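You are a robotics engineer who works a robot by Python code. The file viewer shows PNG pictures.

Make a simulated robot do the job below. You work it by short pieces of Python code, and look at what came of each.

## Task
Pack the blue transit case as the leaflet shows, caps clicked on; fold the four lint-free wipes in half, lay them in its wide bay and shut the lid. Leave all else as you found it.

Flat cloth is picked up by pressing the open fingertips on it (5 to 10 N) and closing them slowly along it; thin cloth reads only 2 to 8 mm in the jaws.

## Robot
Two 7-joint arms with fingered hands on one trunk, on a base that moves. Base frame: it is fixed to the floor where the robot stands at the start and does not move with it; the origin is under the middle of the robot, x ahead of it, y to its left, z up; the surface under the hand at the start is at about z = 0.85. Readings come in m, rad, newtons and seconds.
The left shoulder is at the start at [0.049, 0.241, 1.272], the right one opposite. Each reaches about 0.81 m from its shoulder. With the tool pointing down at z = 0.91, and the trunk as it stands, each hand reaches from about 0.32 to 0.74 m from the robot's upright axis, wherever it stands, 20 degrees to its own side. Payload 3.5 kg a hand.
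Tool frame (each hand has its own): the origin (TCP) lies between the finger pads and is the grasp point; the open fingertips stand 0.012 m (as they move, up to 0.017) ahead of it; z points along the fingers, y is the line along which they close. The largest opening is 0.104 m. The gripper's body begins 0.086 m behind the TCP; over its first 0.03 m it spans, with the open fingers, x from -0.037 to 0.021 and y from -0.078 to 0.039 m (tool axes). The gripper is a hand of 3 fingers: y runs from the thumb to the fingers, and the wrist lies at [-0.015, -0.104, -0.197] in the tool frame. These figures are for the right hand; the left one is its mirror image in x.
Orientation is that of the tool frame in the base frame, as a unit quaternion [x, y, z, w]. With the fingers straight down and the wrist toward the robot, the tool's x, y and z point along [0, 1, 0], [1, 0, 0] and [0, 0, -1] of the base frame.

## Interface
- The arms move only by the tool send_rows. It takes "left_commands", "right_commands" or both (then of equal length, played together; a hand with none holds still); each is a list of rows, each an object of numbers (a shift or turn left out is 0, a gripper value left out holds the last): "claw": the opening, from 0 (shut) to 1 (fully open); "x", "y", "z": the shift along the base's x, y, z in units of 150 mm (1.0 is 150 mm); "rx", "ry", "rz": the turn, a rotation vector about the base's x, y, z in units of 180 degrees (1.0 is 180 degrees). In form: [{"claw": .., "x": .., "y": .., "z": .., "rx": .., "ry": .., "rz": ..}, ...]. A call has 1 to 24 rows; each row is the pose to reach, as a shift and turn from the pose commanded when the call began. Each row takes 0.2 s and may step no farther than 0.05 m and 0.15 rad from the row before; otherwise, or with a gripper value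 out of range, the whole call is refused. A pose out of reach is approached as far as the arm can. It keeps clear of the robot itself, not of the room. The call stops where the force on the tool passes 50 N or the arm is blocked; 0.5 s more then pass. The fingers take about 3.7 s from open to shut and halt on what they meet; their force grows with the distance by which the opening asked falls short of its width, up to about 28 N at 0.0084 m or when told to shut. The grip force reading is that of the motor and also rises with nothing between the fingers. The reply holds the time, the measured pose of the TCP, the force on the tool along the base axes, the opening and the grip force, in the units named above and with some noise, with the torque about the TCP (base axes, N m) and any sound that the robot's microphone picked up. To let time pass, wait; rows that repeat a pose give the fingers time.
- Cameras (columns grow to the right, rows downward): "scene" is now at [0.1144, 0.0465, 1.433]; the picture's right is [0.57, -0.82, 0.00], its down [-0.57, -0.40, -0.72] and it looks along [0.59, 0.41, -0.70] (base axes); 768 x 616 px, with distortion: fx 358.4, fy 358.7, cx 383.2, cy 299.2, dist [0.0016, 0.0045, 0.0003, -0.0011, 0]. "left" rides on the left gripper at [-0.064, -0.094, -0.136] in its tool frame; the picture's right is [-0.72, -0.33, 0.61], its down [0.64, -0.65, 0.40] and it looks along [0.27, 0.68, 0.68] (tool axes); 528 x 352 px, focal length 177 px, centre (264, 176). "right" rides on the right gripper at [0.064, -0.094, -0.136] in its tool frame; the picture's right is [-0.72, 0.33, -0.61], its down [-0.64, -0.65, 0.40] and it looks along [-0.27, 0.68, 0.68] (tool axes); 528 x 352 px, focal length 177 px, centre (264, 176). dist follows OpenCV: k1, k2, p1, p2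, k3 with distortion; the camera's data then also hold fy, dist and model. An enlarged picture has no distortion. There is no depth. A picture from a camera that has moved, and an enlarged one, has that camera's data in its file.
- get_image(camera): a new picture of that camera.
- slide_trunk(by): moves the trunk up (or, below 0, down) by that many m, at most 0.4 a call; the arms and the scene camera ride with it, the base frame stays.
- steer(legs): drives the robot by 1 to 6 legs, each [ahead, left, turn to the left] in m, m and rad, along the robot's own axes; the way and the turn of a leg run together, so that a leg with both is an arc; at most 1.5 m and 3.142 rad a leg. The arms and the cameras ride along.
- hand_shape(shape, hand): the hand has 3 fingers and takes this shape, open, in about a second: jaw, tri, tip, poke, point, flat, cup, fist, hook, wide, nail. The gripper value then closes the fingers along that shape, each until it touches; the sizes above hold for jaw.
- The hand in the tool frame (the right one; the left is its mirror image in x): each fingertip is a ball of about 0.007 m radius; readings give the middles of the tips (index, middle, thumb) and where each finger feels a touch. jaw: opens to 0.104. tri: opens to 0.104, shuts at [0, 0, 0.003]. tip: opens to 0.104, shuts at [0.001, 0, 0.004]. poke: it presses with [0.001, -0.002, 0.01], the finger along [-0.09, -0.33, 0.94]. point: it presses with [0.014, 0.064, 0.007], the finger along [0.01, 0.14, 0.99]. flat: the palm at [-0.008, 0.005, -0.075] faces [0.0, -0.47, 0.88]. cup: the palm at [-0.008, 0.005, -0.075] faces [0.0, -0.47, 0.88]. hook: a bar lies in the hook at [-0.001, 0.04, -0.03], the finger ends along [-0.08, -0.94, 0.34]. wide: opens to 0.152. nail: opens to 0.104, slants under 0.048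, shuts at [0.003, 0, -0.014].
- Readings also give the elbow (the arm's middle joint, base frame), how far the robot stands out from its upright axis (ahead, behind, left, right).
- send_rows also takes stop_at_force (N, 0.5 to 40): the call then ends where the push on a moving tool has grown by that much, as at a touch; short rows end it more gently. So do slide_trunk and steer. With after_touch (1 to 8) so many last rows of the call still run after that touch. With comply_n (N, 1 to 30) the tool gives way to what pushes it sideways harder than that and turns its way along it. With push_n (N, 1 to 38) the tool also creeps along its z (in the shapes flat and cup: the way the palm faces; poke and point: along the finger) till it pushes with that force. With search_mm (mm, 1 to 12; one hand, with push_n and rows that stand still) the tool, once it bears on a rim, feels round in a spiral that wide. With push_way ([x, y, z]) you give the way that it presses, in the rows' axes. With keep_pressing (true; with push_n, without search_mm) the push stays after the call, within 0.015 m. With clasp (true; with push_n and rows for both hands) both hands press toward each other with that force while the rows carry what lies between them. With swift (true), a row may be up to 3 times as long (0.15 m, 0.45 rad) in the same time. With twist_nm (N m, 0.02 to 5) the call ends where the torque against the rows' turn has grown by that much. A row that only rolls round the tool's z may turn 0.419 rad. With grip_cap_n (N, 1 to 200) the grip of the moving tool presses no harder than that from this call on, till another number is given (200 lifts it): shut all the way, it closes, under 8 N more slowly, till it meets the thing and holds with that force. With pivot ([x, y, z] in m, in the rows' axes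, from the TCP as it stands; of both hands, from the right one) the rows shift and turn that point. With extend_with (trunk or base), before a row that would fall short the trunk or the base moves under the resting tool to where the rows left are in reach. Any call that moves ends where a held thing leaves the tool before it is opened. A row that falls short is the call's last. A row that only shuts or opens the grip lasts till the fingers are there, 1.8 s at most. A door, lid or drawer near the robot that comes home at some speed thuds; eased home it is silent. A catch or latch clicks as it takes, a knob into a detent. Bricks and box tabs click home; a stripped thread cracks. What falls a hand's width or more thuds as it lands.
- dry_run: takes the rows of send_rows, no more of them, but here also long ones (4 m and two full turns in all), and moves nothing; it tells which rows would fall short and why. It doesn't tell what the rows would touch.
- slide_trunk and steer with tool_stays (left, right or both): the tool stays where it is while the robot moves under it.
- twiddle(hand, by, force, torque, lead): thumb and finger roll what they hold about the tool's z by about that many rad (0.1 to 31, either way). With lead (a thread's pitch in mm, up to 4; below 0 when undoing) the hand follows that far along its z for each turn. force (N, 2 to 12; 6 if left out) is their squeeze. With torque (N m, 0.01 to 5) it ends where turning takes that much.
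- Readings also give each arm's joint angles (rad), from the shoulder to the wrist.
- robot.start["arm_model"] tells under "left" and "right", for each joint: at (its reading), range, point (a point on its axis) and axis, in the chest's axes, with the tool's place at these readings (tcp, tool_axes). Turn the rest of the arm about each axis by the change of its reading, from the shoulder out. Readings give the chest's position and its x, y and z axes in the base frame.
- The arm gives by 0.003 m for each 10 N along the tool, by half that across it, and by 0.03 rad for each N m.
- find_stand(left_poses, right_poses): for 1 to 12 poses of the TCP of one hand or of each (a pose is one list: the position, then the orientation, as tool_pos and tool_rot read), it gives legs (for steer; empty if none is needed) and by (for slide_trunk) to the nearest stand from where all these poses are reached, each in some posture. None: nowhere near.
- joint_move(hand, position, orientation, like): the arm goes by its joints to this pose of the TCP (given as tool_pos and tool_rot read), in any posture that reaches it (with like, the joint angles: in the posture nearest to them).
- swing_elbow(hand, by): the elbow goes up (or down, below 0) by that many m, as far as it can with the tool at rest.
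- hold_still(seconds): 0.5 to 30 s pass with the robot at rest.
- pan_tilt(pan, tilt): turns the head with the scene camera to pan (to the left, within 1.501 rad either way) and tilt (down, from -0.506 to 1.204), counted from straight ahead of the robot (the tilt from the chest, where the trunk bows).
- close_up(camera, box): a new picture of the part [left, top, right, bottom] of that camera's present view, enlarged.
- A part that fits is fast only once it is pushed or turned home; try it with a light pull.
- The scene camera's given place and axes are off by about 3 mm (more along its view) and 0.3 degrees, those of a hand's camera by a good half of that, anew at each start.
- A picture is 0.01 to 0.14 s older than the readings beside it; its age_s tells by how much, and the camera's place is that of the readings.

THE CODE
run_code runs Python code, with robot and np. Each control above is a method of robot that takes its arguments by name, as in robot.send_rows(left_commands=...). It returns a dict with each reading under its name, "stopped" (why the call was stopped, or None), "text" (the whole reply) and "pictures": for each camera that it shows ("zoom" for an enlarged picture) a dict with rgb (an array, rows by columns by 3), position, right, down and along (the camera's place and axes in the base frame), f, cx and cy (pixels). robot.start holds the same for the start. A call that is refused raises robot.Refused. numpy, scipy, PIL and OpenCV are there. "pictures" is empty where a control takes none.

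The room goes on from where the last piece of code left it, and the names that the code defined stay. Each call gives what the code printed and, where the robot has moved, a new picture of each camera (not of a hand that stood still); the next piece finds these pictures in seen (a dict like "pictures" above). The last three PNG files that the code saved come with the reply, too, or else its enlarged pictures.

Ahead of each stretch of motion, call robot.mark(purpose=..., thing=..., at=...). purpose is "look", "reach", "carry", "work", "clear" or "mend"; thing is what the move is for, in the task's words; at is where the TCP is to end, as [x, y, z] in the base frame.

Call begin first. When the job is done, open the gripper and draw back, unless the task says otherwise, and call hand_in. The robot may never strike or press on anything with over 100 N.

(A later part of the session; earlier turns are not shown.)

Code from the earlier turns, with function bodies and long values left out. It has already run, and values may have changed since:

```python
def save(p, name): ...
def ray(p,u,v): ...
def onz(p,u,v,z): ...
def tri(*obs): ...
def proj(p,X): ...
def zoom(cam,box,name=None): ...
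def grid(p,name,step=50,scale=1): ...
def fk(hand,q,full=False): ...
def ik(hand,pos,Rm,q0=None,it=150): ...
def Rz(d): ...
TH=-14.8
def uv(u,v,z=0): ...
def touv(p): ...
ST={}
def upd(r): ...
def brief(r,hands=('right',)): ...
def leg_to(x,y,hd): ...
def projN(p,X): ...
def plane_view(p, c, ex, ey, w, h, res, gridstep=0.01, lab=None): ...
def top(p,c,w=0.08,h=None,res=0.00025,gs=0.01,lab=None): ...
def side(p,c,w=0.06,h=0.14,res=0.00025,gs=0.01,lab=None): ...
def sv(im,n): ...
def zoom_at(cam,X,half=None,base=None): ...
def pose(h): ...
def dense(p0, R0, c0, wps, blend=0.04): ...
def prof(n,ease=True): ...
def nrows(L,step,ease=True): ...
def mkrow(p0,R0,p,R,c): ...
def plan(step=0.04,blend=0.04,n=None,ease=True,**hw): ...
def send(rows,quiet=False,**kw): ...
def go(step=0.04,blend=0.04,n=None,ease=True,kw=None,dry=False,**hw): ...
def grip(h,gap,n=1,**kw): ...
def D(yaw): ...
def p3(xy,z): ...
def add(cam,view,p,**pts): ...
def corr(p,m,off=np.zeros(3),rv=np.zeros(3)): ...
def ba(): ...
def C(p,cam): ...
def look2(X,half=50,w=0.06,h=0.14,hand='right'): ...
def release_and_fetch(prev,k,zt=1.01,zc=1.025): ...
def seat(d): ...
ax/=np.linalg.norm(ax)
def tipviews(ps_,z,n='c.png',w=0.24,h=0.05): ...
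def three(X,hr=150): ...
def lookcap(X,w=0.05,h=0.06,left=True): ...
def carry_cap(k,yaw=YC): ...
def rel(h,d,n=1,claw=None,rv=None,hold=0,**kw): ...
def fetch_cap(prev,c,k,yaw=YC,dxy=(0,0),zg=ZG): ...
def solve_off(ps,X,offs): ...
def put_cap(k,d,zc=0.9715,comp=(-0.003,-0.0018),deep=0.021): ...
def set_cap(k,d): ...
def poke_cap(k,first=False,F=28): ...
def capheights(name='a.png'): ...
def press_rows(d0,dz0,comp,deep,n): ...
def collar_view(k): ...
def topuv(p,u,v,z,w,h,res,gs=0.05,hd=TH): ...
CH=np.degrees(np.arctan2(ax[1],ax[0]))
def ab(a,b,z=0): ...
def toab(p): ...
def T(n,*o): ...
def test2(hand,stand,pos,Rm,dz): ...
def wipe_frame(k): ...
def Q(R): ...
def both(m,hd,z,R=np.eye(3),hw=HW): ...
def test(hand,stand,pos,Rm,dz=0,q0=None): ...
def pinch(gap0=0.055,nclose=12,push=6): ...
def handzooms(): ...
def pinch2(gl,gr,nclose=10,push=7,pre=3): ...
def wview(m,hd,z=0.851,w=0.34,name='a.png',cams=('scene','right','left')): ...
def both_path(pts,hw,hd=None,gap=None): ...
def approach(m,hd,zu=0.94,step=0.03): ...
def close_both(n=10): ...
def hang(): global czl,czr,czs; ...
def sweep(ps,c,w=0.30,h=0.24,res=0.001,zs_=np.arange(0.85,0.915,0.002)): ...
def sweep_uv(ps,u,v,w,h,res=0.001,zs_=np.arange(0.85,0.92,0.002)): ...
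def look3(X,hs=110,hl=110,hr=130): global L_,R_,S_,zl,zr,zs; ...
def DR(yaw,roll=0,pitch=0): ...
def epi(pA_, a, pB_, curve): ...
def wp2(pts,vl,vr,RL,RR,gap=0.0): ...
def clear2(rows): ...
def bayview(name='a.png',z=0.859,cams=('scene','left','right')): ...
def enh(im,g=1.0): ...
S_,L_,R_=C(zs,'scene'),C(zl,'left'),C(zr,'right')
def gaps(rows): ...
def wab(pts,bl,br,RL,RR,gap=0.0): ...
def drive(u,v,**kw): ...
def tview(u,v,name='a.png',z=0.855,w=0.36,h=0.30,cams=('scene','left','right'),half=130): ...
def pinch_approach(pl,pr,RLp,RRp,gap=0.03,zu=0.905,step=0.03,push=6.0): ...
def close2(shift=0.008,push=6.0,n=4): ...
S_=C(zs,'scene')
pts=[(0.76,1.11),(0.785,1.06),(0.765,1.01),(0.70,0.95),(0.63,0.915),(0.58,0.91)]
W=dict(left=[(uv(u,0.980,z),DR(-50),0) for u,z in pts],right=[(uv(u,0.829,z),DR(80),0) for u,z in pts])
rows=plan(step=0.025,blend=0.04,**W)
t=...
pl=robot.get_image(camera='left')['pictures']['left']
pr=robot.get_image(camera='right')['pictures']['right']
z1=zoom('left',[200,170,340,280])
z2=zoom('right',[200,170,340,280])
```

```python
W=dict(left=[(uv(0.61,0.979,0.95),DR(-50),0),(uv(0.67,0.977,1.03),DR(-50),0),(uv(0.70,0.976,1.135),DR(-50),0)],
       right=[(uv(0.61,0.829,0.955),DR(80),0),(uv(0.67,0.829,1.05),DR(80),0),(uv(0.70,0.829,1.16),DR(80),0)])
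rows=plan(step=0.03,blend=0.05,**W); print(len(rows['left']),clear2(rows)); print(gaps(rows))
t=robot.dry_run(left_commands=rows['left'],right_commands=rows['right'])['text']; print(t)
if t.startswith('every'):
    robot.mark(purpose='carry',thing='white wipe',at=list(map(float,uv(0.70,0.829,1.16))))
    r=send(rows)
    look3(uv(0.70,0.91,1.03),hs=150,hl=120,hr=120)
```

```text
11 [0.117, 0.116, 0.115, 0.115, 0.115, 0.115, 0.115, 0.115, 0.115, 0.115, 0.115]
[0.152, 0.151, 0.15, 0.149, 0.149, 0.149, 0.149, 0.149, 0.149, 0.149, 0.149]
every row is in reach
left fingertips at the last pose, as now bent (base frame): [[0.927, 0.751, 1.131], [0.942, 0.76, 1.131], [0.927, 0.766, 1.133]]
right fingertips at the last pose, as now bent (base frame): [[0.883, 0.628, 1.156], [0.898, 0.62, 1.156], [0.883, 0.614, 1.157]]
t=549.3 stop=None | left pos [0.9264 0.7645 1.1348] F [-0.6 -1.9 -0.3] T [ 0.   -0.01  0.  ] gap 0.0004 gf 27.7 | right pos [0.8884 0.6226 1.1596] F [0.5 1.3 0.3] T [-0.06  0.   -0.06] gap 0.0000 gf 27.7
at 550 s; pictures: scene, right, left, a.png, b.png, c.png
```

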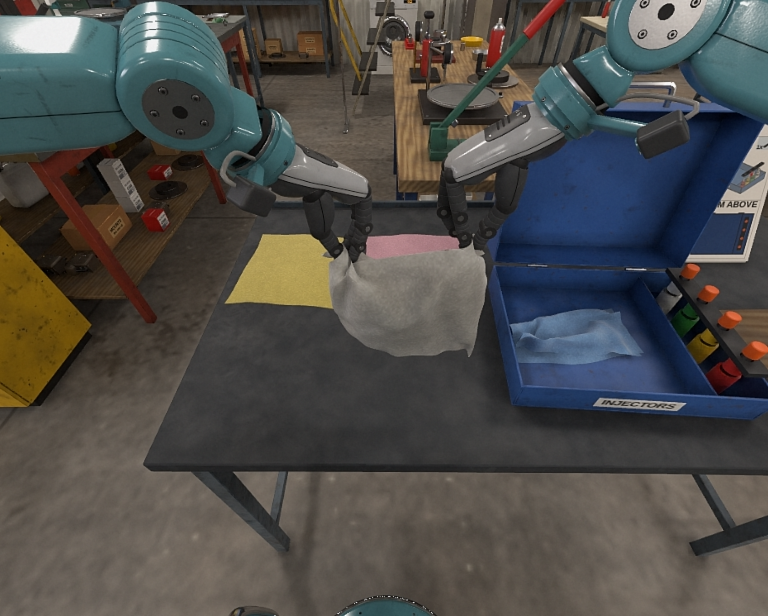

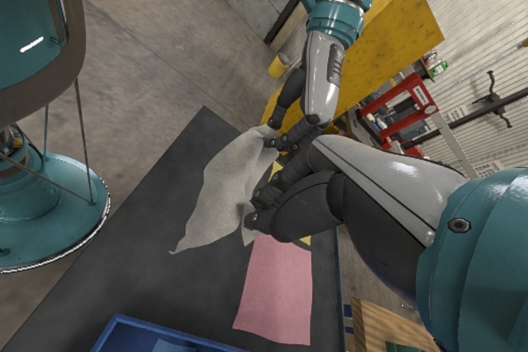

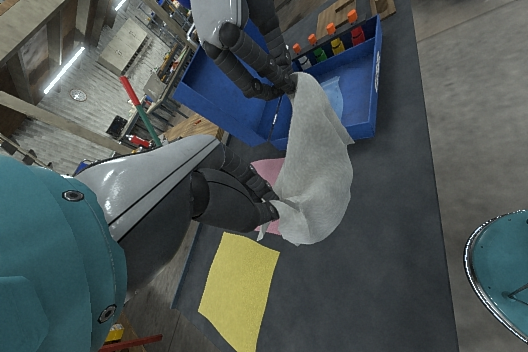

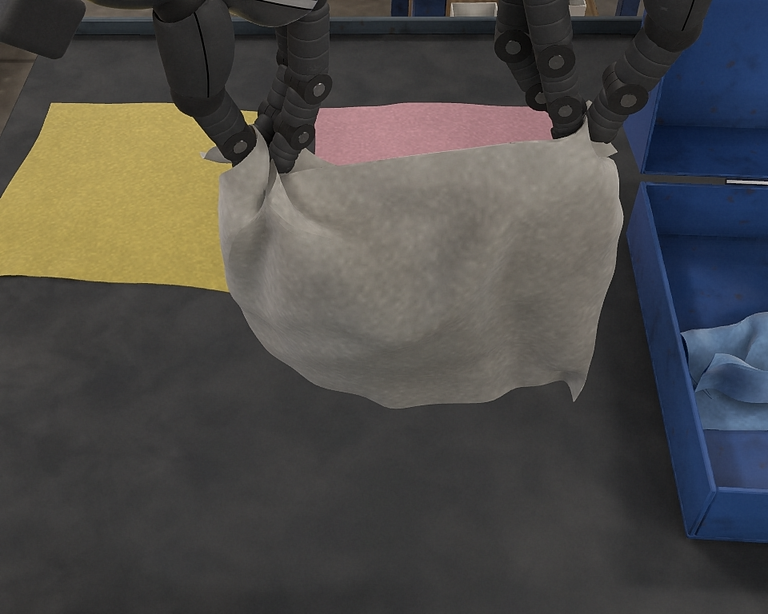

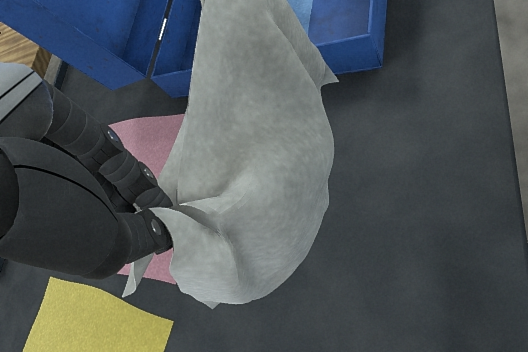

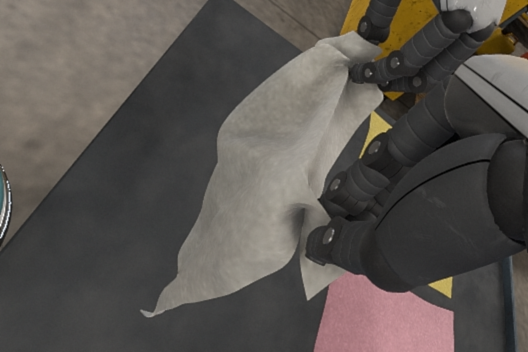

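```python
BR=T('BR',(S_,575,402),(R_,141,311),(L_,340,82))
for z in (0.94,0.96,0.98,1.0,1.02): 
    X=onz(L_,213,308,z); print(z,touv(X),proj(S_,X),proj(R_,X))
b=epi(R_,(180,255),S_,[(270,355),(320,385),(360,398),(395,408),(440,404),(480,402),(530,385),(565,380)]); print(b[0],touv(b[1]),b[2])
b=epi(L_,(328,205),S_,[(230,290),(270,355),(320,385),(360,398),(395,408),(440,404),(480,402),(530,385),(565,380)]); print(b[0],touv(b[1]),b[2])
b=epi(L_,(333,140),S_,[(230,290),(270,355),(320,385),(360,398),(395,408),(440,404),(480,402),(530,385),(565,380)]); print(b[0],touv(b[1]),b[2])
A_=T('A',(S_,201,155),(L_,122,297))
print(touv(pose('left')[0]),touv(pose('right')[0]))
```

```text
BR [0.8544 0.6057 0.9763] ab [0.6199 0.8442 0.9763] uv [0.6713 0.8039 0.9763] [0.0045, 0.002, 0.0044]
0.94 [0.7753 0.9982 0.94  ] [253.3522 314.7394] [308.6722 176.2458]
0.96 [0.7641 0.9988 0.96  ] [248.3091 307.3188] [310.3269 164.6986]
0.98 [0.7529 0.9994 0.98  ] [242.8772 299.3261] [312.1177 152.2015]
1.0 [0.7417 1.     1.    ] [237.0099 290.6926] [314.0621 138.6322]
1.02 [0.7306 1.0006 1.02  ] [230.6524 281.3379] [316.1808 123.8467]
0.0001 [0.6752 0.8429 0.9876] [507.5  392.65]
0.0001 [0.6713 0.9149 0.9824] [379.25 403.5 ]
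0.0001 [0.6683 0.8656 0.9875] [468.  402.6]
A [0.9659 0.786  1.1106] ab [0.6689 1.0504 1.1106] uv [0.7331 1.0067 1.1106] [0.0004, 0.0004]
[0.7004 0.9758 1.1348] [0.6999 0.8289 1.1596]
at 550 s; pictures: none, as the robot has not moved
```

```python
robot.mark(purpose='carry',thing='white wipe',at=list(map(float,uv(0.746,0.497,1.16))))
r=drive(0.28,0.585)
print(toab(pose('left')[0]),toab(pose('right')[0]))
def DC(yaw,roll=0,pitch=0): return DR(yaw+CH-TH,roll,pitch)
W=dict(left=[(ab(0.80,0.665,1.115),DC(-42),0),(ab(0.835,0.655,1.05),DC(-38),0)],
       right=[(ab(0.82,0.517,1.14),DC(84),0),(ab(0.865,0.511,1.075),DC(86),0)])
rows=plan(step=0.03,blend=0.05,**W); print(len(rows['left']),clear2(rows)); print(gaps(rows))
t=robot.dry_run(left_commands=rows['left'],right_commands=rows['right'])['text']; print(t)
```

```text
t=552.6 stop=None | left pos [0.8857 0.4314 1.1349] F [-0.7 -1.7  0.1] T [ 0.01 -0.01  0.02] gap 0.0004 gf 28.0 | right pos [0.8482 0.2893 1.1594] F [ 0.5  0.9 -0.2] T [ 0.03 -0.03 -0.03] gap 0.0000 gf 27.9
base [0.2827 0.5918 0.    ] -14.78231111437524 L [0.7461 0.6433 1.1349] R [0.7462 0.4964 1.1594]
[0.7046 0.6886 1.1349] [0.7138 0.5419 1.1594]
8 [0.115, 0.116, 0.116, 0.117, 0.117, 0.116, 0.116, 0.116]
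[0.149, 0.15, 0.15, 0.151, 0.151, 0.15, 0.149, 0.149]
every row is in reach
left fingertips at the last pose, as now bent (base frame): [[1.001, 0.345, 1.046], [1.014, 0.356, 1.046], [0.999, 0.359, 1.048]]
right fingertips at the last pose, as now bent (base frame): [[0.977, 0.218, 1.071], [0.992, 0.211, 1.071], [0.977, 0.204, 1.072]]
at 553 s; pictures: scene, right, left
```

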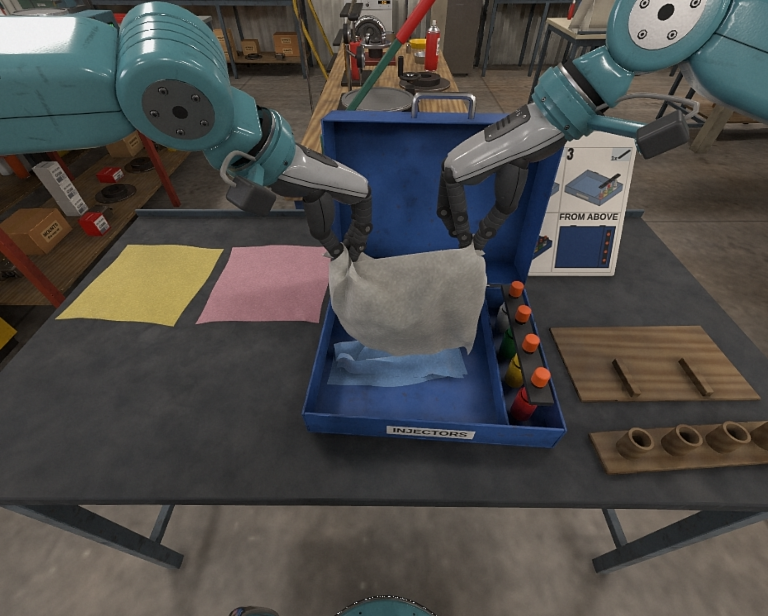

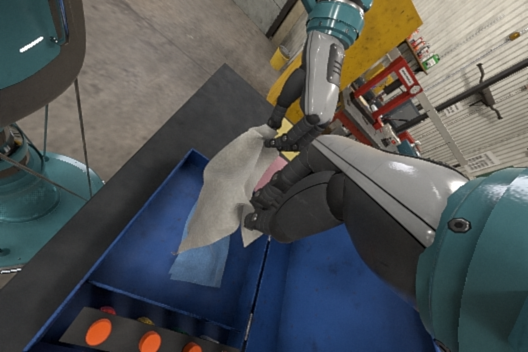

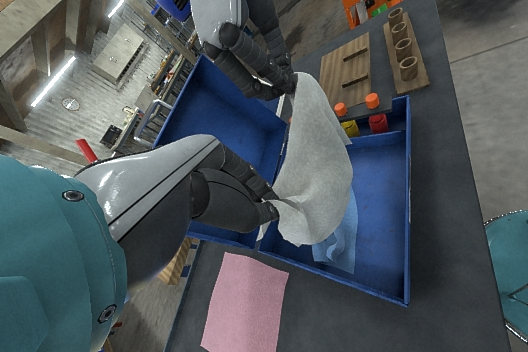

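```python
robot.mark(purpose='carry',thing='white wipe',at=list(map(float,ab(0.865,0.511,1.075))))
r=send(rows)
look3(ab(0.84,0.60,0.92),hs=120,hl=100,hr=100)
```

```text
t=554.9 stop=None | left pos [0.9985 0.3578 1.0499] F [-0.7 -0.9  0.7] T [ 0.05 -0.05  0.05] gap 0.0004 gf 28.3 | right pos [0.9817 0.2117 1.0743] F [0.3 1.4 0.4] T [-0.12  0.01 -0.03] gap 0.0000 gf 27.6
at 556 s; pictures: scene, right, left, a.png, b.png, c.png
```

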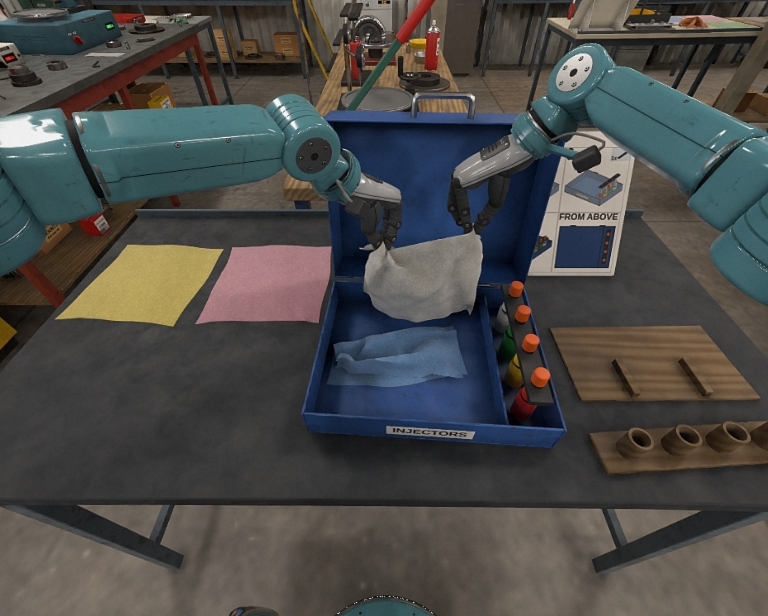

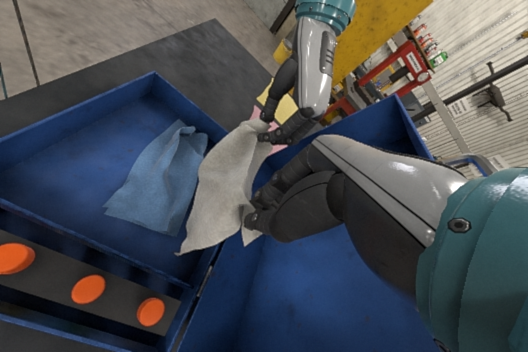

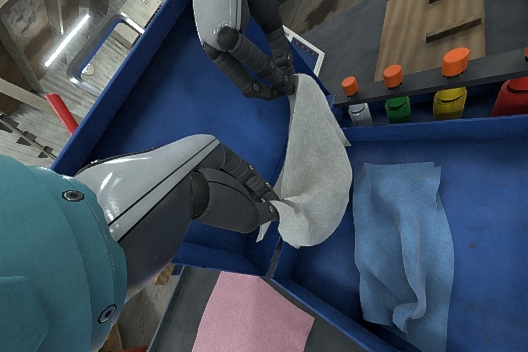

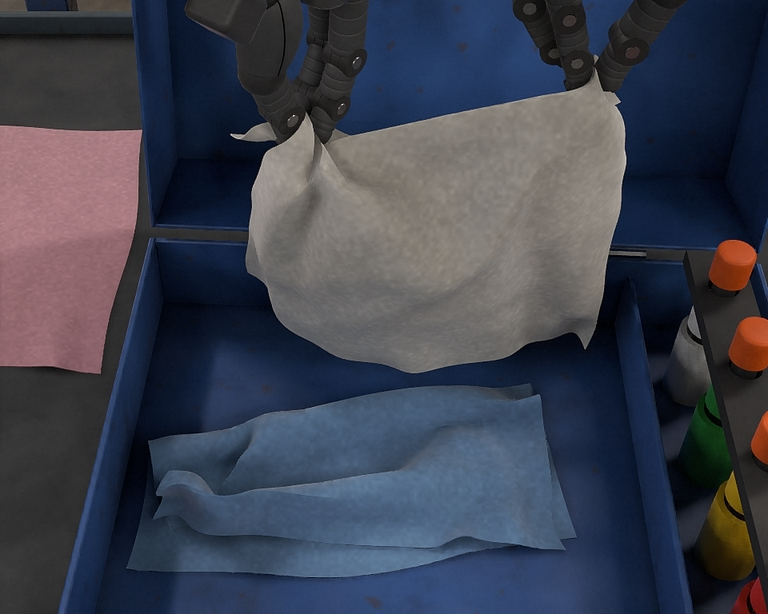

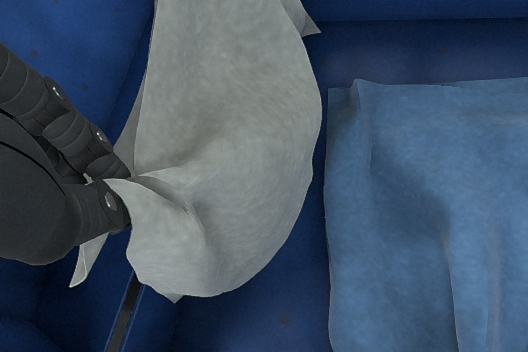

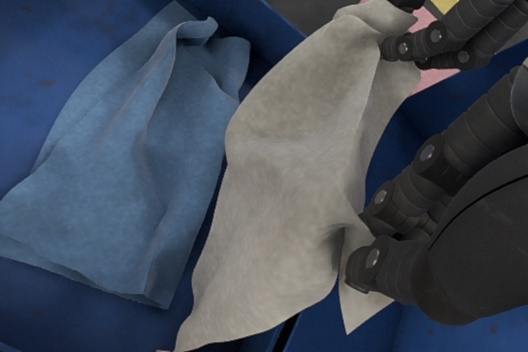

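```python
W=dict(left=[(ab(0.836,0.655,1.012),DC(-38),0),(ab(0.822,0.660,0.975),DC(-44),0),(ab(0.785,0.665,0.938),DC(-50),0),(ab(0.745,0.666,0.922),DC(-55),0)],
       right=[(ab(0.865,0.511,1.037),DC(86),0),(ab(0.838,0.513,0.995),DC(83),0),(ab(0.778,0.516,0.947),DC(79),0),(ab(0.722,0.518,0.922),DC(76),0)])
rows=plan(step=0.02,blend=0.04,**W); print(len(rows['left']),clear2(rows)); print(gaps(rows))
t=robot.dry_run(left_commands=rows['left'],right_commands=rows['right'])['text']; print(t)
if t.startswith('every') and max(gaps(rows))<0.155:
    robot.mark(purpose='work',thing='white wipe (lay its lower half)',at=list(map(float,ab(0.722,0.518,0.922))))
    r=send(rows)
    look3(ab(0.79,0.60,0.87),hs=110,hl=110,hr=110)
```

```text
13 [0.115, 0.114, 0.113, 0.113, 0.113, 0.113, 0.114, 0.115, 0.115, 0.116, 0.116, 0.116, 0.116]
[0.149, 0.148, 0.147, 0.146, 0.147, 0.147, 0.148, 0.148, 0.149, 0.149, 0.15, 0.15, 0.15]
every row is in reach
left fingertips at the last pose, as now bent (base frame): [[0.916, 0.384, 0.918], [0.932, 0.391, 0.918], [0.918, 0.399, 0.92]]
right fingertips at the last pose, as now bent (base frame): [[0.845, 0.271, 0.919], [0.858, 0.261, 0.919], [0.843, 0.257, 0.92]]
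t=559.3 stop=None | left pos [0.9173 0.3972 0.9224] F [-0.9 -1.9 -0.1] T [0.07 0.01 0.02] gap 0.0004 gf 28.1 | right pos [0.8485 0.2647 0.9227] F [0.8 1.  0.1] T [ 0.02 -0.02 -0.01] gap 0.0000 gf 27.6
at 559 s; pictures: scene, right, left, a.png, b.png, c.png
```

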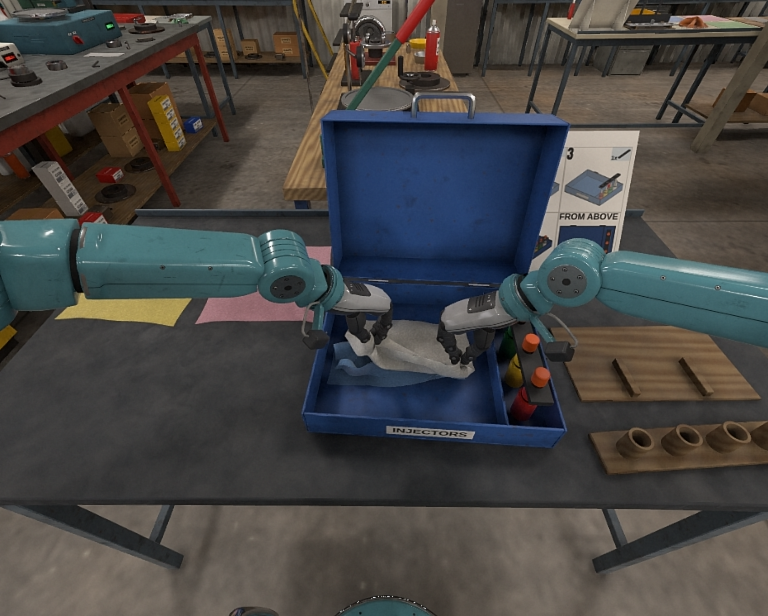

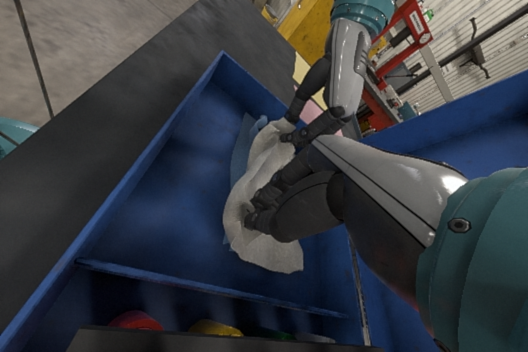

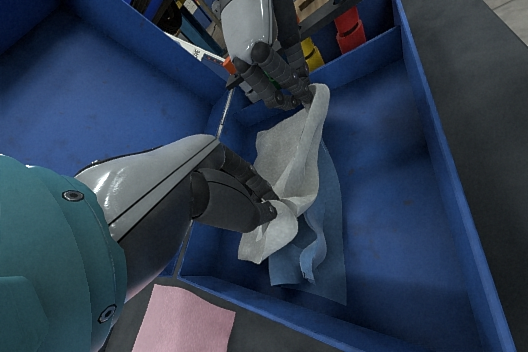

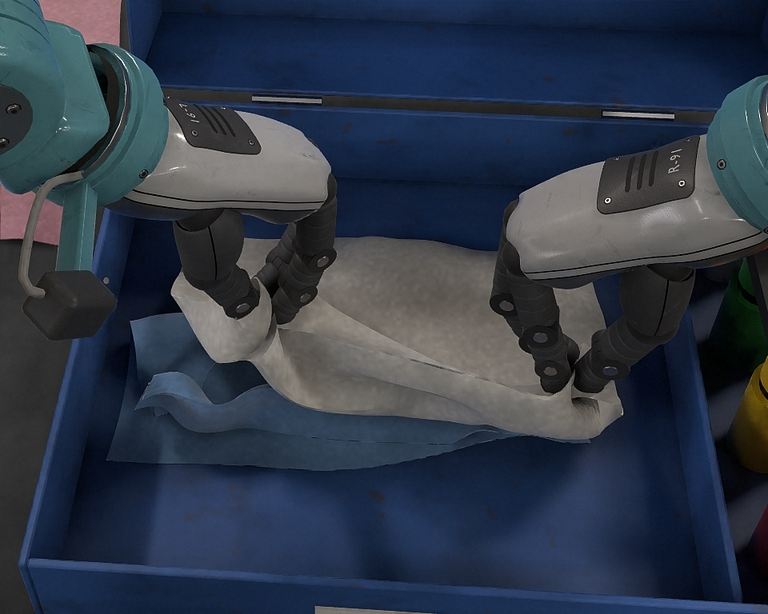

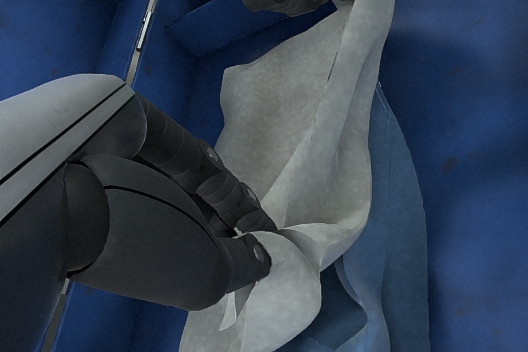

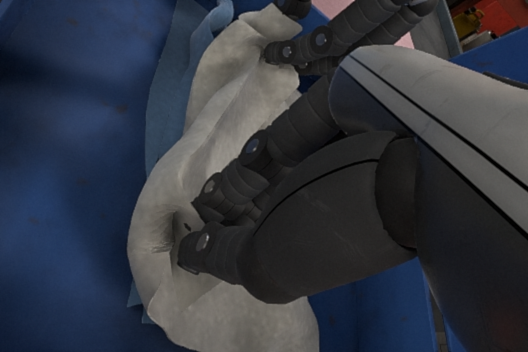

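```python
pl=C(robot.get_image(camera='left')['pictures']['left'],'left'); pr=C(robot.get_image(camera='right')['pictures']['right'],'right')
print('BL',toab(onz(pl,238,258,0.86)),toab(onz(pl,258,264,0.865)))
BRc=T('BR',(pr,303,269),(pl,257,133))
print('BR',toab(onz(pr,303,269,0.86)))
for q in [(250,240),(360,237),(450,245),(500,254)]: print(q,toab(onz(S_,*q,0.86)))
print('belly',toab(onz(S_,590,438,0.875)),toab(onz(S_,320,412,0.885)),toab(onz(S_,225,362,0.90)),toab(onz(S_,172,288,0.875)))
A_=T('A',(L_,220,331),(S_,215,290))
bayview('a.png',z=0.86)
z1=zoom('left',[200,170,340,280]); save(z1,'b.png')
z2=zoom('right',[200,170,340,280]); save(z2,'c.png')
```

```text
BL [0.8431 0.7173 0.86  ] [0.8001 0.7193 0.865 ]
BR [0.9601 0.2043 0.8682] ab [0.8467 0.4965 0.8682] uv [0.876  0.4428 0.8682] [0.0001, 0.0001]
BR [0.8558 0.4989 0.86  ]
(250, 240) [0.8419 0.6801 0.86  ]
(360, 237) [0.8483 0.6173 0.86  ]
(450, 245) [0.8456 0.5658 0.86  ]
(500, 254) [0.8407 0.5377 0.86  ]
belly [0.7134 0.5008 0.875 ] [0.7129 0.6322 0.885 ] [0.7286 0.6796 0.9   ] [0.7923 0.7168 0.875 ]
A [0.9681 0.4092 0.8833] ab [0.7898 0.6935 0.8833] uv [0.8314 0.6429 0.8833] [0.0032, 0.0032]
at 559 s; pictures: a.png, b.png, c.png
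```

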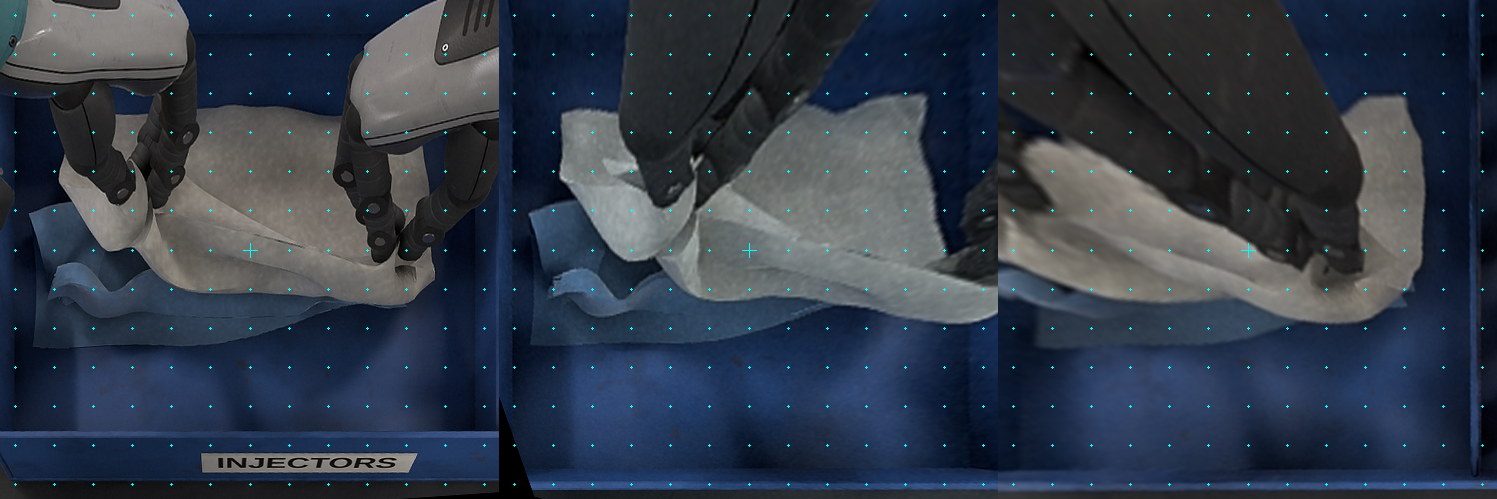

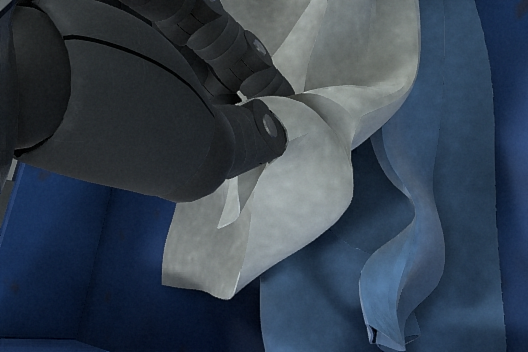

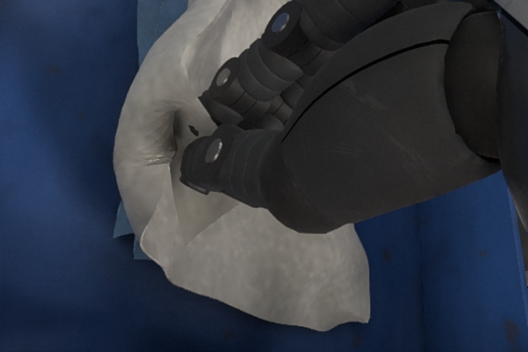

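```python
robot.mark(purpose='mend',thing='white wipe, left corner (grip it nearer the tip)',at=list(map(float,pose('left')[0]+[0,0,-0.005])))
r=send({'left':[dict(claw=0.0,z=-0.005/0.15),dict(claw=0.028/0.104,z=-0.005/0.15),dict(claw=0.028/0.104,z=-0.005/0.15)]})
look3(ab(0.77,0.68,0.895),hs=55,hl=60,hr=50)
```

```text
t=560.5 stop=None | left pos [0.9174 0.3972 0.9174] F [-0.2 -0.5  0.3] T [ 0.08 -0.02  0.05] gap 0.0284 gf 0.1
at 561 s; pictures: scene, left, a.png, b.png, c.png
```

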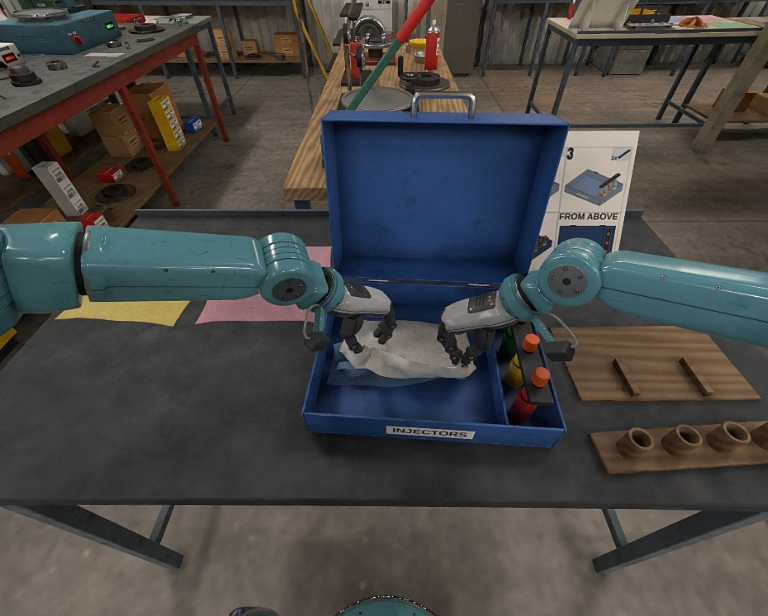

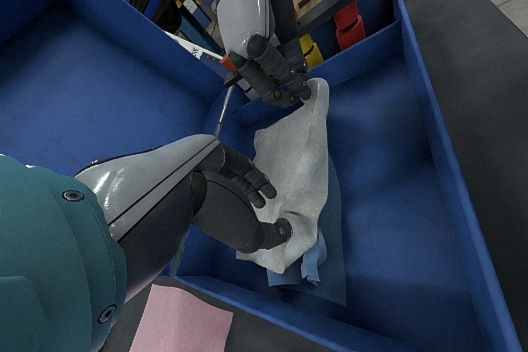

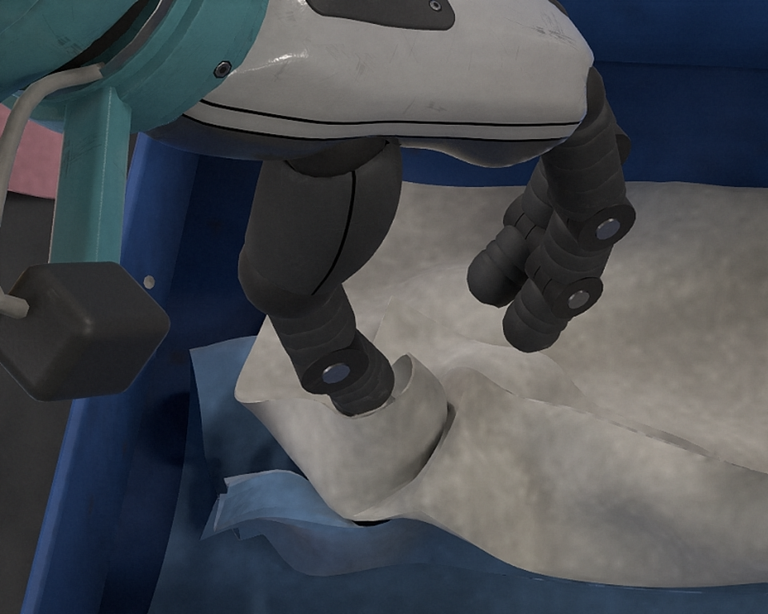

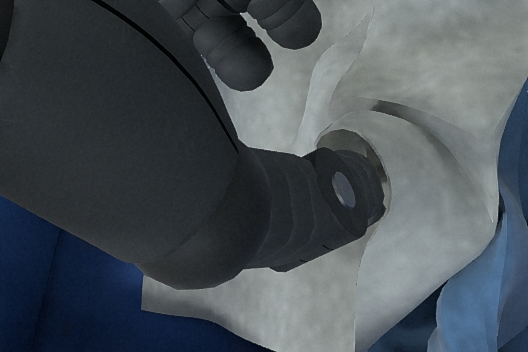

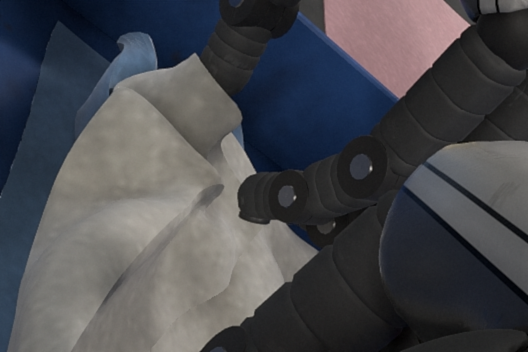

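```python
robot.mark(purpose='mend',thing='white wipe, left corner (grip it nearer the tip)',at=list(map(float,ab(0.755,0.675,0.955))))
r=go(left=[(ab(0.75,0.672,0.935),DC(-55),0.028),(ab(0.755,0.675,0.957),DC(-55),0.028)],step=0.02,blend=0.02)
look3(ab(0.77,0.68,0.885),hs=55,hl=55,hr=50)
```

```text
t=561.5 stop=None | left pos [0.9295 0.4031 0.957 ] F [-0.7 -0.6 -0.4] T [ 0.06 -0.09  0.06] gap 0.0284 gf 0.0
at 562 s; pictures: scene, left, a.png, b.png, c.png
```

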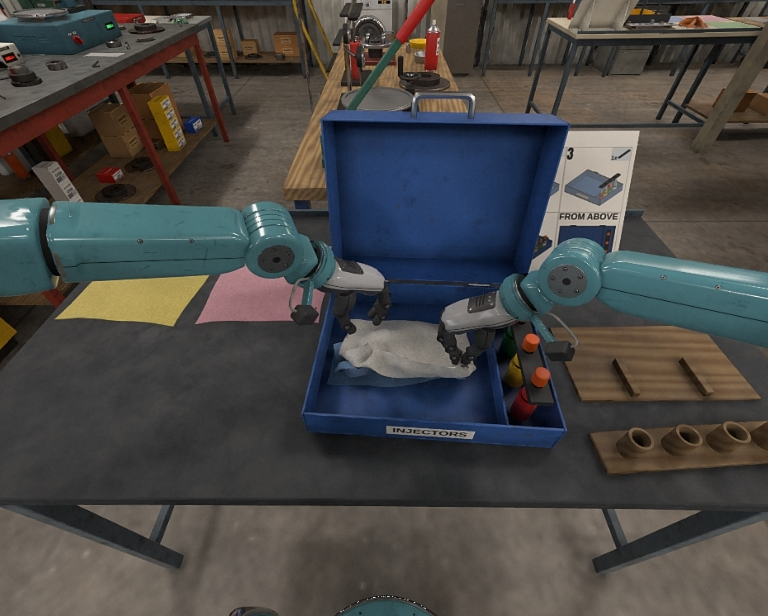

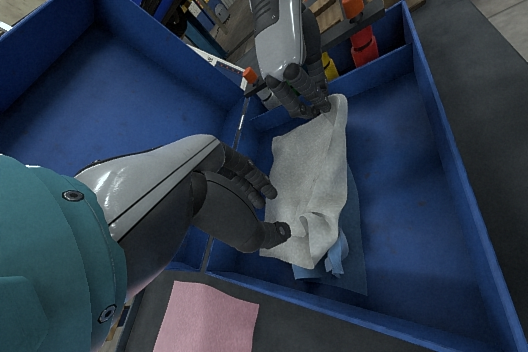

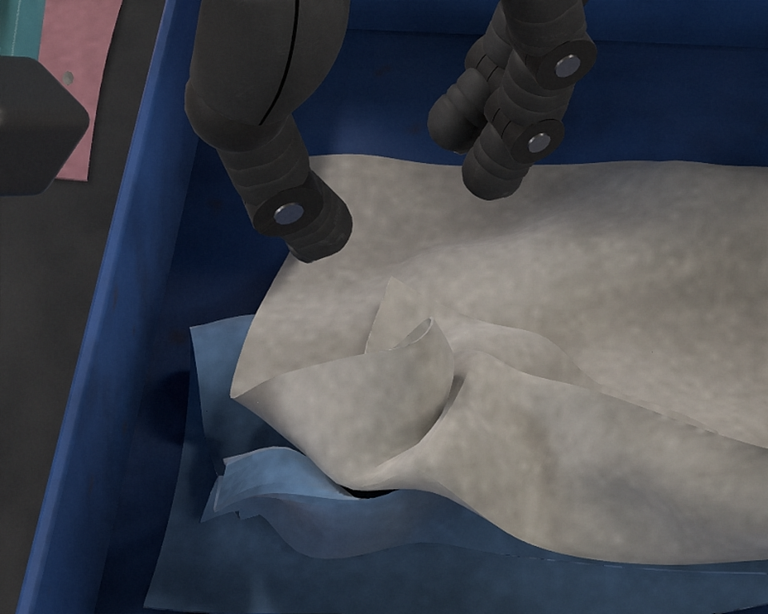

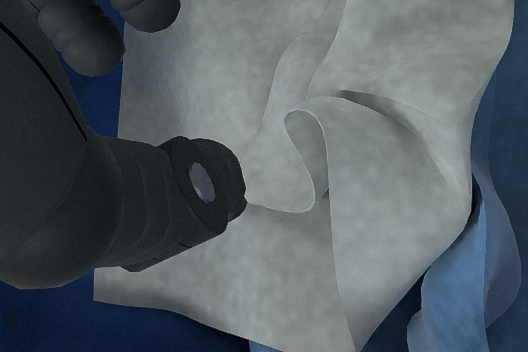

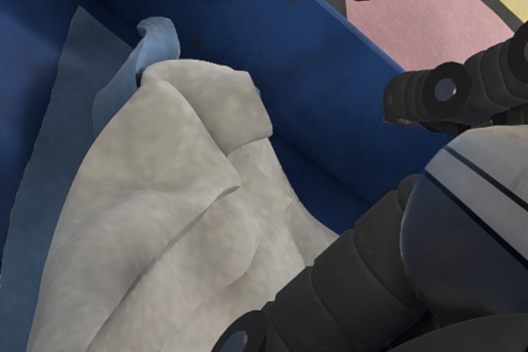

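```python
A_=T('A',(S_,391,277),(L_,245,203))
T('apex',(S_,431,318),(L_,290,112))
T('valley',(S_,365,354),(L_,310,211))
T('apex2',(S_,431,318),(R_,271,135))
T('k',(S_,232,396),(L_,356,360))
for q in [(430,320),(400,343),(365,354),(300,372),(260,385)]:
    b=epi(S_,q,L_,[(290,112),(305,110),(322,125),(328,170),(332,240),(342,300),(356,352)]); print('edge',q,round(b[0],4),toab(b[1]),b[2])
for q in [(405,286),(440,312),(490,323),(545,340),(580,375)]:
    b=epi(S_,q,L_,[(245,170),(256,135),(268,105),(285,55),(305,15),(320,0)]); print('top',q,round(b[0],4),toab(b[1]),b[2])
z1=zoom_at('scene',A_,half=25); save(z1,'a.png')
z2=zoom_at('left',A_,half=35); save(z2,'b.png')
z3=zoom_at('right',A_,half=30); save(z3,'c.png')
print(proj(z1,A_),proj(z2,A_),proj(z3,A_))
```

```text
A [0.957  0.4048 0.8805] ab [0.7807 0.6858 0.8805] uv [0.8219 0.6358 0.8805] [0.0037, 0.0037]
apex [0.9228 0.399  0.9085] ab [0.7501 0.6695 0.9085] uv [0.7903 0.6215 0.9085] [0.0006, 0.0006]
valley [0.9353 0.4148 0.8825] ab [0.7569 0.6884 0.8825] uv [0.7983 0.6399 0.8825] [0.0009, 0.0009]
apex2 [0.925  0.3982 0.907 ] ab [0.7523 0.6695 0.907 ] uv [0.7926 0.6213 0.907 ] [0.0003, 0.0003]
k [0.9333 0.4499 0.8799] ab [0.7439 0.7211 0.8799] uv [0.7874 0.6734 0.8799] [0.0007, 0.0007]
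edge (430, 320) 0.0003 [0.7499 0.6696 0.9083] [290. 112.]
edge (400, 343) 0.0001 [0.7366 0.675  0.9167] [322. 125.]
edge (365, 354) 0.0 [0.7384 0.6842 0.909 ] [328.2 173.5]
edge (300, 372) 0.0001 [0.7429 0.702  0.8937] [336. 264.]
edge (260, 385) 0.0 [0.7428 0.7126 0.8876] [346.2 315.6]
top (405, 286) 0.0 [0.739  0.6733 0.9358] [271.4  95. ]
top (440, 312) 0.0 [0.7894 0.6725 0.8605] [247.75 161.25]
top (490, 323) 0.0 [0.7682 0.6566 0.8847] [273.95  87.5 ]
top (545, 340) 0.0003 [0.7728 0.6428 0.872 ] [285.  55.]
top (580, 375) 0.0 [0.8724 0.6383 0.7214] [252.15 147.25]
[381.3517 304.5978] [263.0023 174.2063] [262.8751 175.0427]
at 562 s; pictures: a.png, b.png, c.png
```

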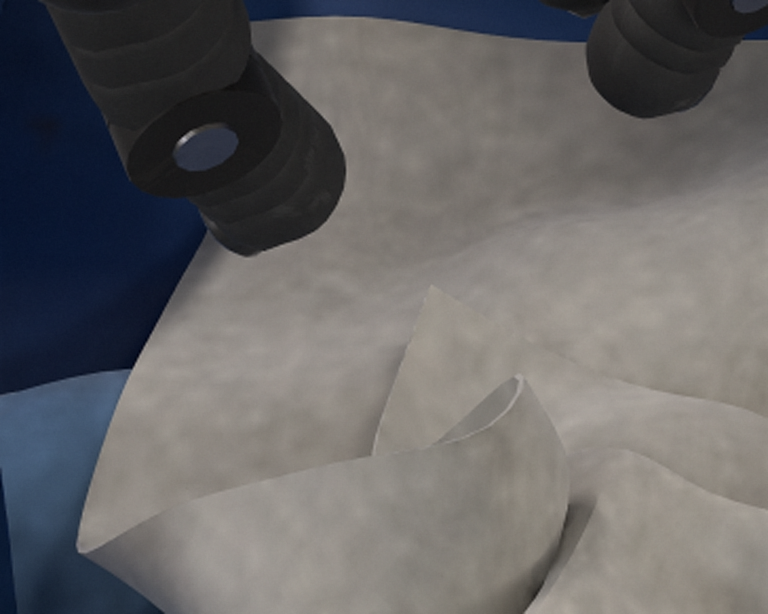

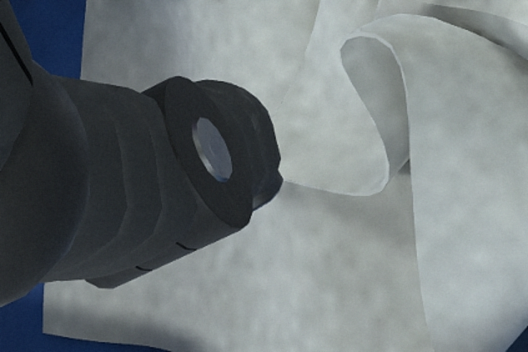

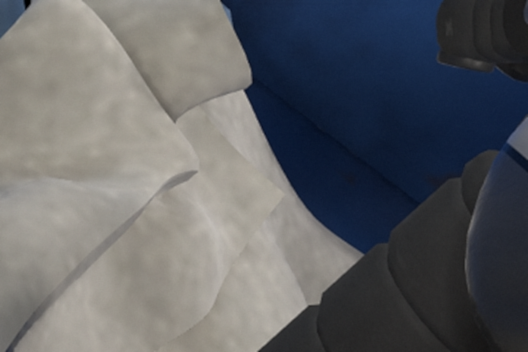

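```python
S2,L2,R2=C(z1,'scene'),C(z2,'left'),C(z3,'right')
A_=T('A',(S2,432,286),(R2,284,194))
print('in left',proj(L2,A_))
for q in [(285,182),(320,192),(360,197),(385,185),(383,150),(365,110),(345,70),(343,45)]:
    b=epi(L2,q,R2,[(284,194),(245,160),(215,130),(200,105),(225,95),(250,85)]); 
    b2=epi(L2,q,S2,[(432,286),(410,345),(388,410),(375,455),(370,500)]) if q[1]>170 else epi(L2,q,S2,[(400,480),(440,440),(480,405),(518,377)])
    print(q,round(b[0],4),toab(b[1]),'|',round(b2[0],4),toab(b2[1]))
for q in [(265,220),(235,262),(215,305),(185,332),(160,350)]:
    b=epi(R2,q,S2,[(432,286),(490,322),(540,350),(600,375),(680,393),(768,412),(850,450),(900,500)]); print('top',q,round(b[0],4),toab(b[1]),b[2])
T('bump',(S2,627,451),(R2,197,170))
for q in [(260,125),(285,180),(320,220),(360,252)]:
    b=epi(R2,q,S2,[(80,548),(100,460),(130,370),(170,300),(210,230),(250,120)]); print('side',q,round(b[0],4),toab(b[1]),b[2])
```

```text
A [0.9604 0.4019 0.8812] ab [0.7848 0.6841 0.8812] uv [0.8259 0.6339 0.8812] [0.0003, 0.0003]
in left [241.218  157.0368]
(285, 182) 0.0 [0.7761 0.6878 0.8798] | 0.0001 [0.7797 0.6869 0.874 ]
(320, 192) 0.0 [0.7626 0.6906 0.8909] | 0.0001 [0.7727 0.6882 0.8735]
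(360, 197) 0.0 [0.7597 0.6898 0.8827] | 0.0 [0.7638 0.6888 0.8751]
(385, 185) 0.0017 [0.7566 0.6875 0.8838] | 0.0 [0.7552 0.6877 0.8828]
(383, 150) 0.0011 [0.7548 0.6826 0.8875] | 0.0001 [0.7543 0.6826 0.8859]
(365, 110) 0.0 [0.7555 0.6771 0.8907] | 0.0 [0.7537 0.6778 0.894 ]
(345, 70) 0.0 [0.7584 0.6711 0.8931] | 0.0 [0.7546 0.6727 0.8999]
(343, 45) 0.0 [0.7523 0.67   0.9052] | 0.0 [0.7518 0.6702 0.9061]
top (265, 220) 0.0 [0.7846 0.6794 0.8766] [472.6 311.2]
top (235, 262) 0.0 [0.7819 0.6686 0.8716] [561.   358.75]
top (215, 305) 0.0 [0.7794 0.6559 0.8698] [664.  389.4]
top (185, 332) 0.0 [0.7667 0.6351 0.8783] [829.5 440.5]
top (160, 350) 0.0 [0.7625 0.6289 0.8768] [880. 480.]
bump [0.9219 0.3867 0.8933] ab [0.753  0.6575 0.8933] uv [0.7925 0.6093 0.8933] [0.0004, 0.0004]
side (260, 125) 0.0001 [0.7875 0.719  0.8677] [158. 321.]
side (285, 180) 0.0 [0.8025 0.7175 0.8606] [192.  261.5]
side (320, 220) 0.0001 [0.8161 0.7152 0.859 ] [226. 186.]
side (360, 252) 0.0009 [0.8286 0.7136 0.8589] [250. 120.]
at 562 s; pictures: none, as the robot has not moved
```

```python
tg=ab(0.779,0.673,0.8785)
W=dict(left=[(ab(0.779,0.674,0.935),DC(-100),0.036),(tg,DC(-100),0.036)])
rows=plan(step=0.02,blend=0.015,**W); print(len(rows['left']),clear2(rows))
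t=robot.dry_run(left_commands=rows['left'])['text']; print(t)
if t.startswith('every'):
    robot.mark(purpose='reach',thing='white wipe, left corner tip',at=list(map(float,tg)))
    r=send(rows)
    look3(ab(0.78,0.675,0.88),hs=35,hl=40,hr=35)
```

```text
18 [0.132, 0.131, 0.131, 0.13, 0.129, 0.129, 0.128, 0.128, 0.128, 0.127, 0.127, 0.127, 0.127, 0.127, 0.126, 0.128, 0.131, 0.133]
every row is in reach
left fingertips at the last pose, as now bent (base frame): [[0.936, 0.377, 0.874], [0.951, 0.369, 0.874], [0.962, 0.412, 0.875]]
t=565.5 stop=None | left pos [0.951  0.3932 0.8781] F [ 0.1 -0.1  0.4] T [0.05 0.   0.03] gap 0.0353 gf 0.0
at 565 s; pictures: scene, left, a.png, b.png, c.png
```

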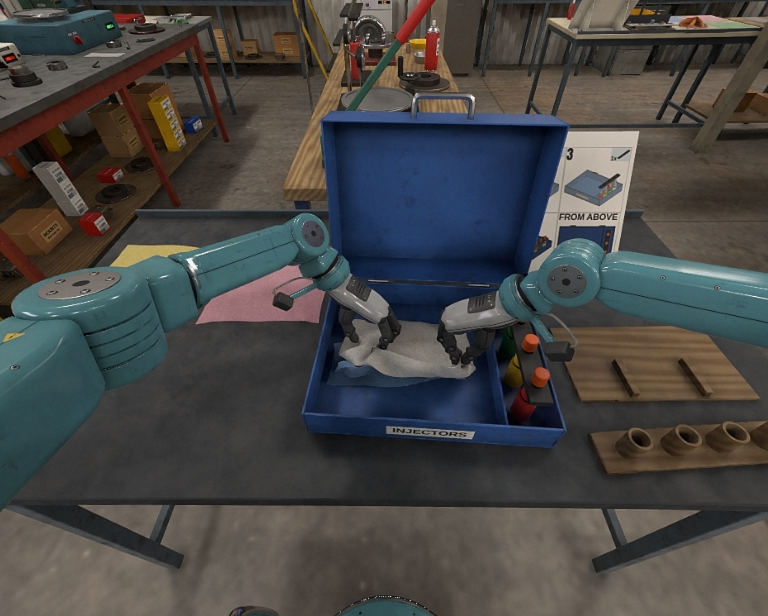

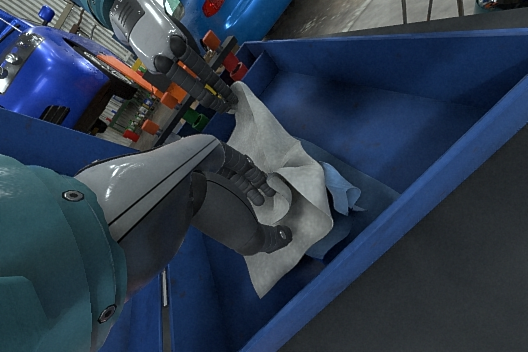

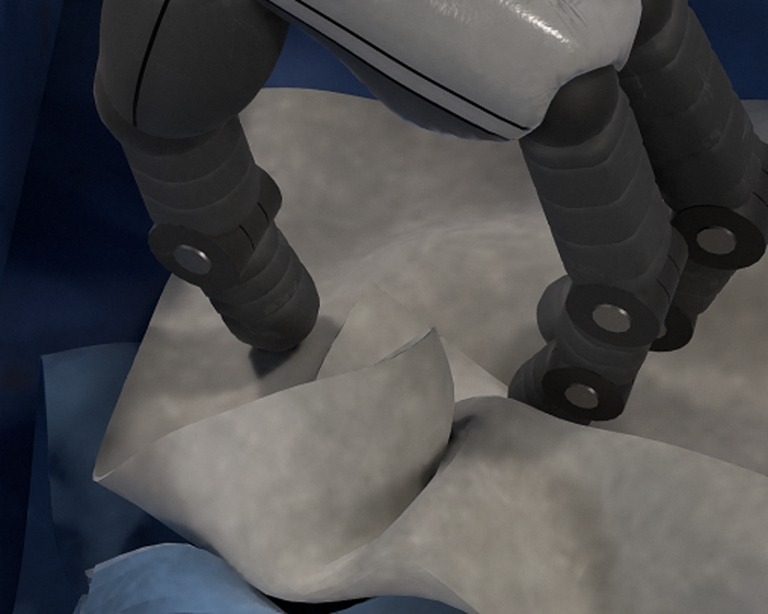

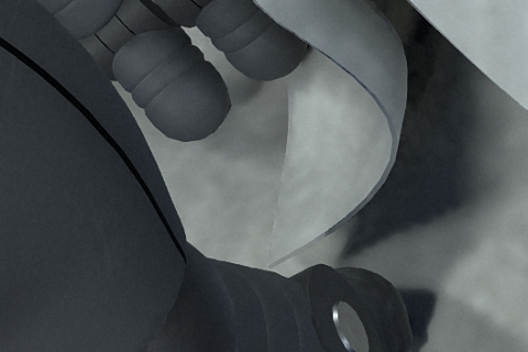

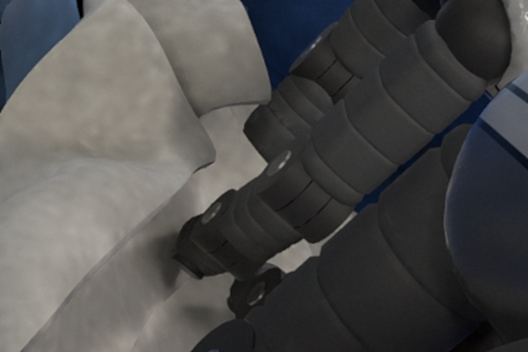

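```python
d=(-0.003*ax+np.array([0,0,-0.001]))/0.15
robot.mark(purpose='work',thing='white wipe, left corner tip',at=list(map(float,ab(0.776,0.673,0.8775))))
w=dict(x=float(d[0]),y=float(d[1]),z=float(d[2]))
r=send({'left':[dict(claw=0.030/0.104,**w),dict(claw=0.0,**w),dict(claw=0.0,**w),dict(claw=0.0,**w)]})
print(ST['left_fingertips'])
look3(ab(0.78,0.675,0.88),hs=35,hl=40,hr=35)
```

```text
t=566.9 stop=None | left pos [0.9482 0.3939 0.8773] F [ 0.2 -0.8  0.1] T [ 0.14  0.01 -0.04] gap 0.0083 gf 28.2
[[-0.0069, 0.0065, 0.002], [0.0115, 0.0043, 0.0002], [-0.0002, 0.0032, -0.0033]]
at 568 s; pictures: scene, left, a.png, b.png, c.png
```

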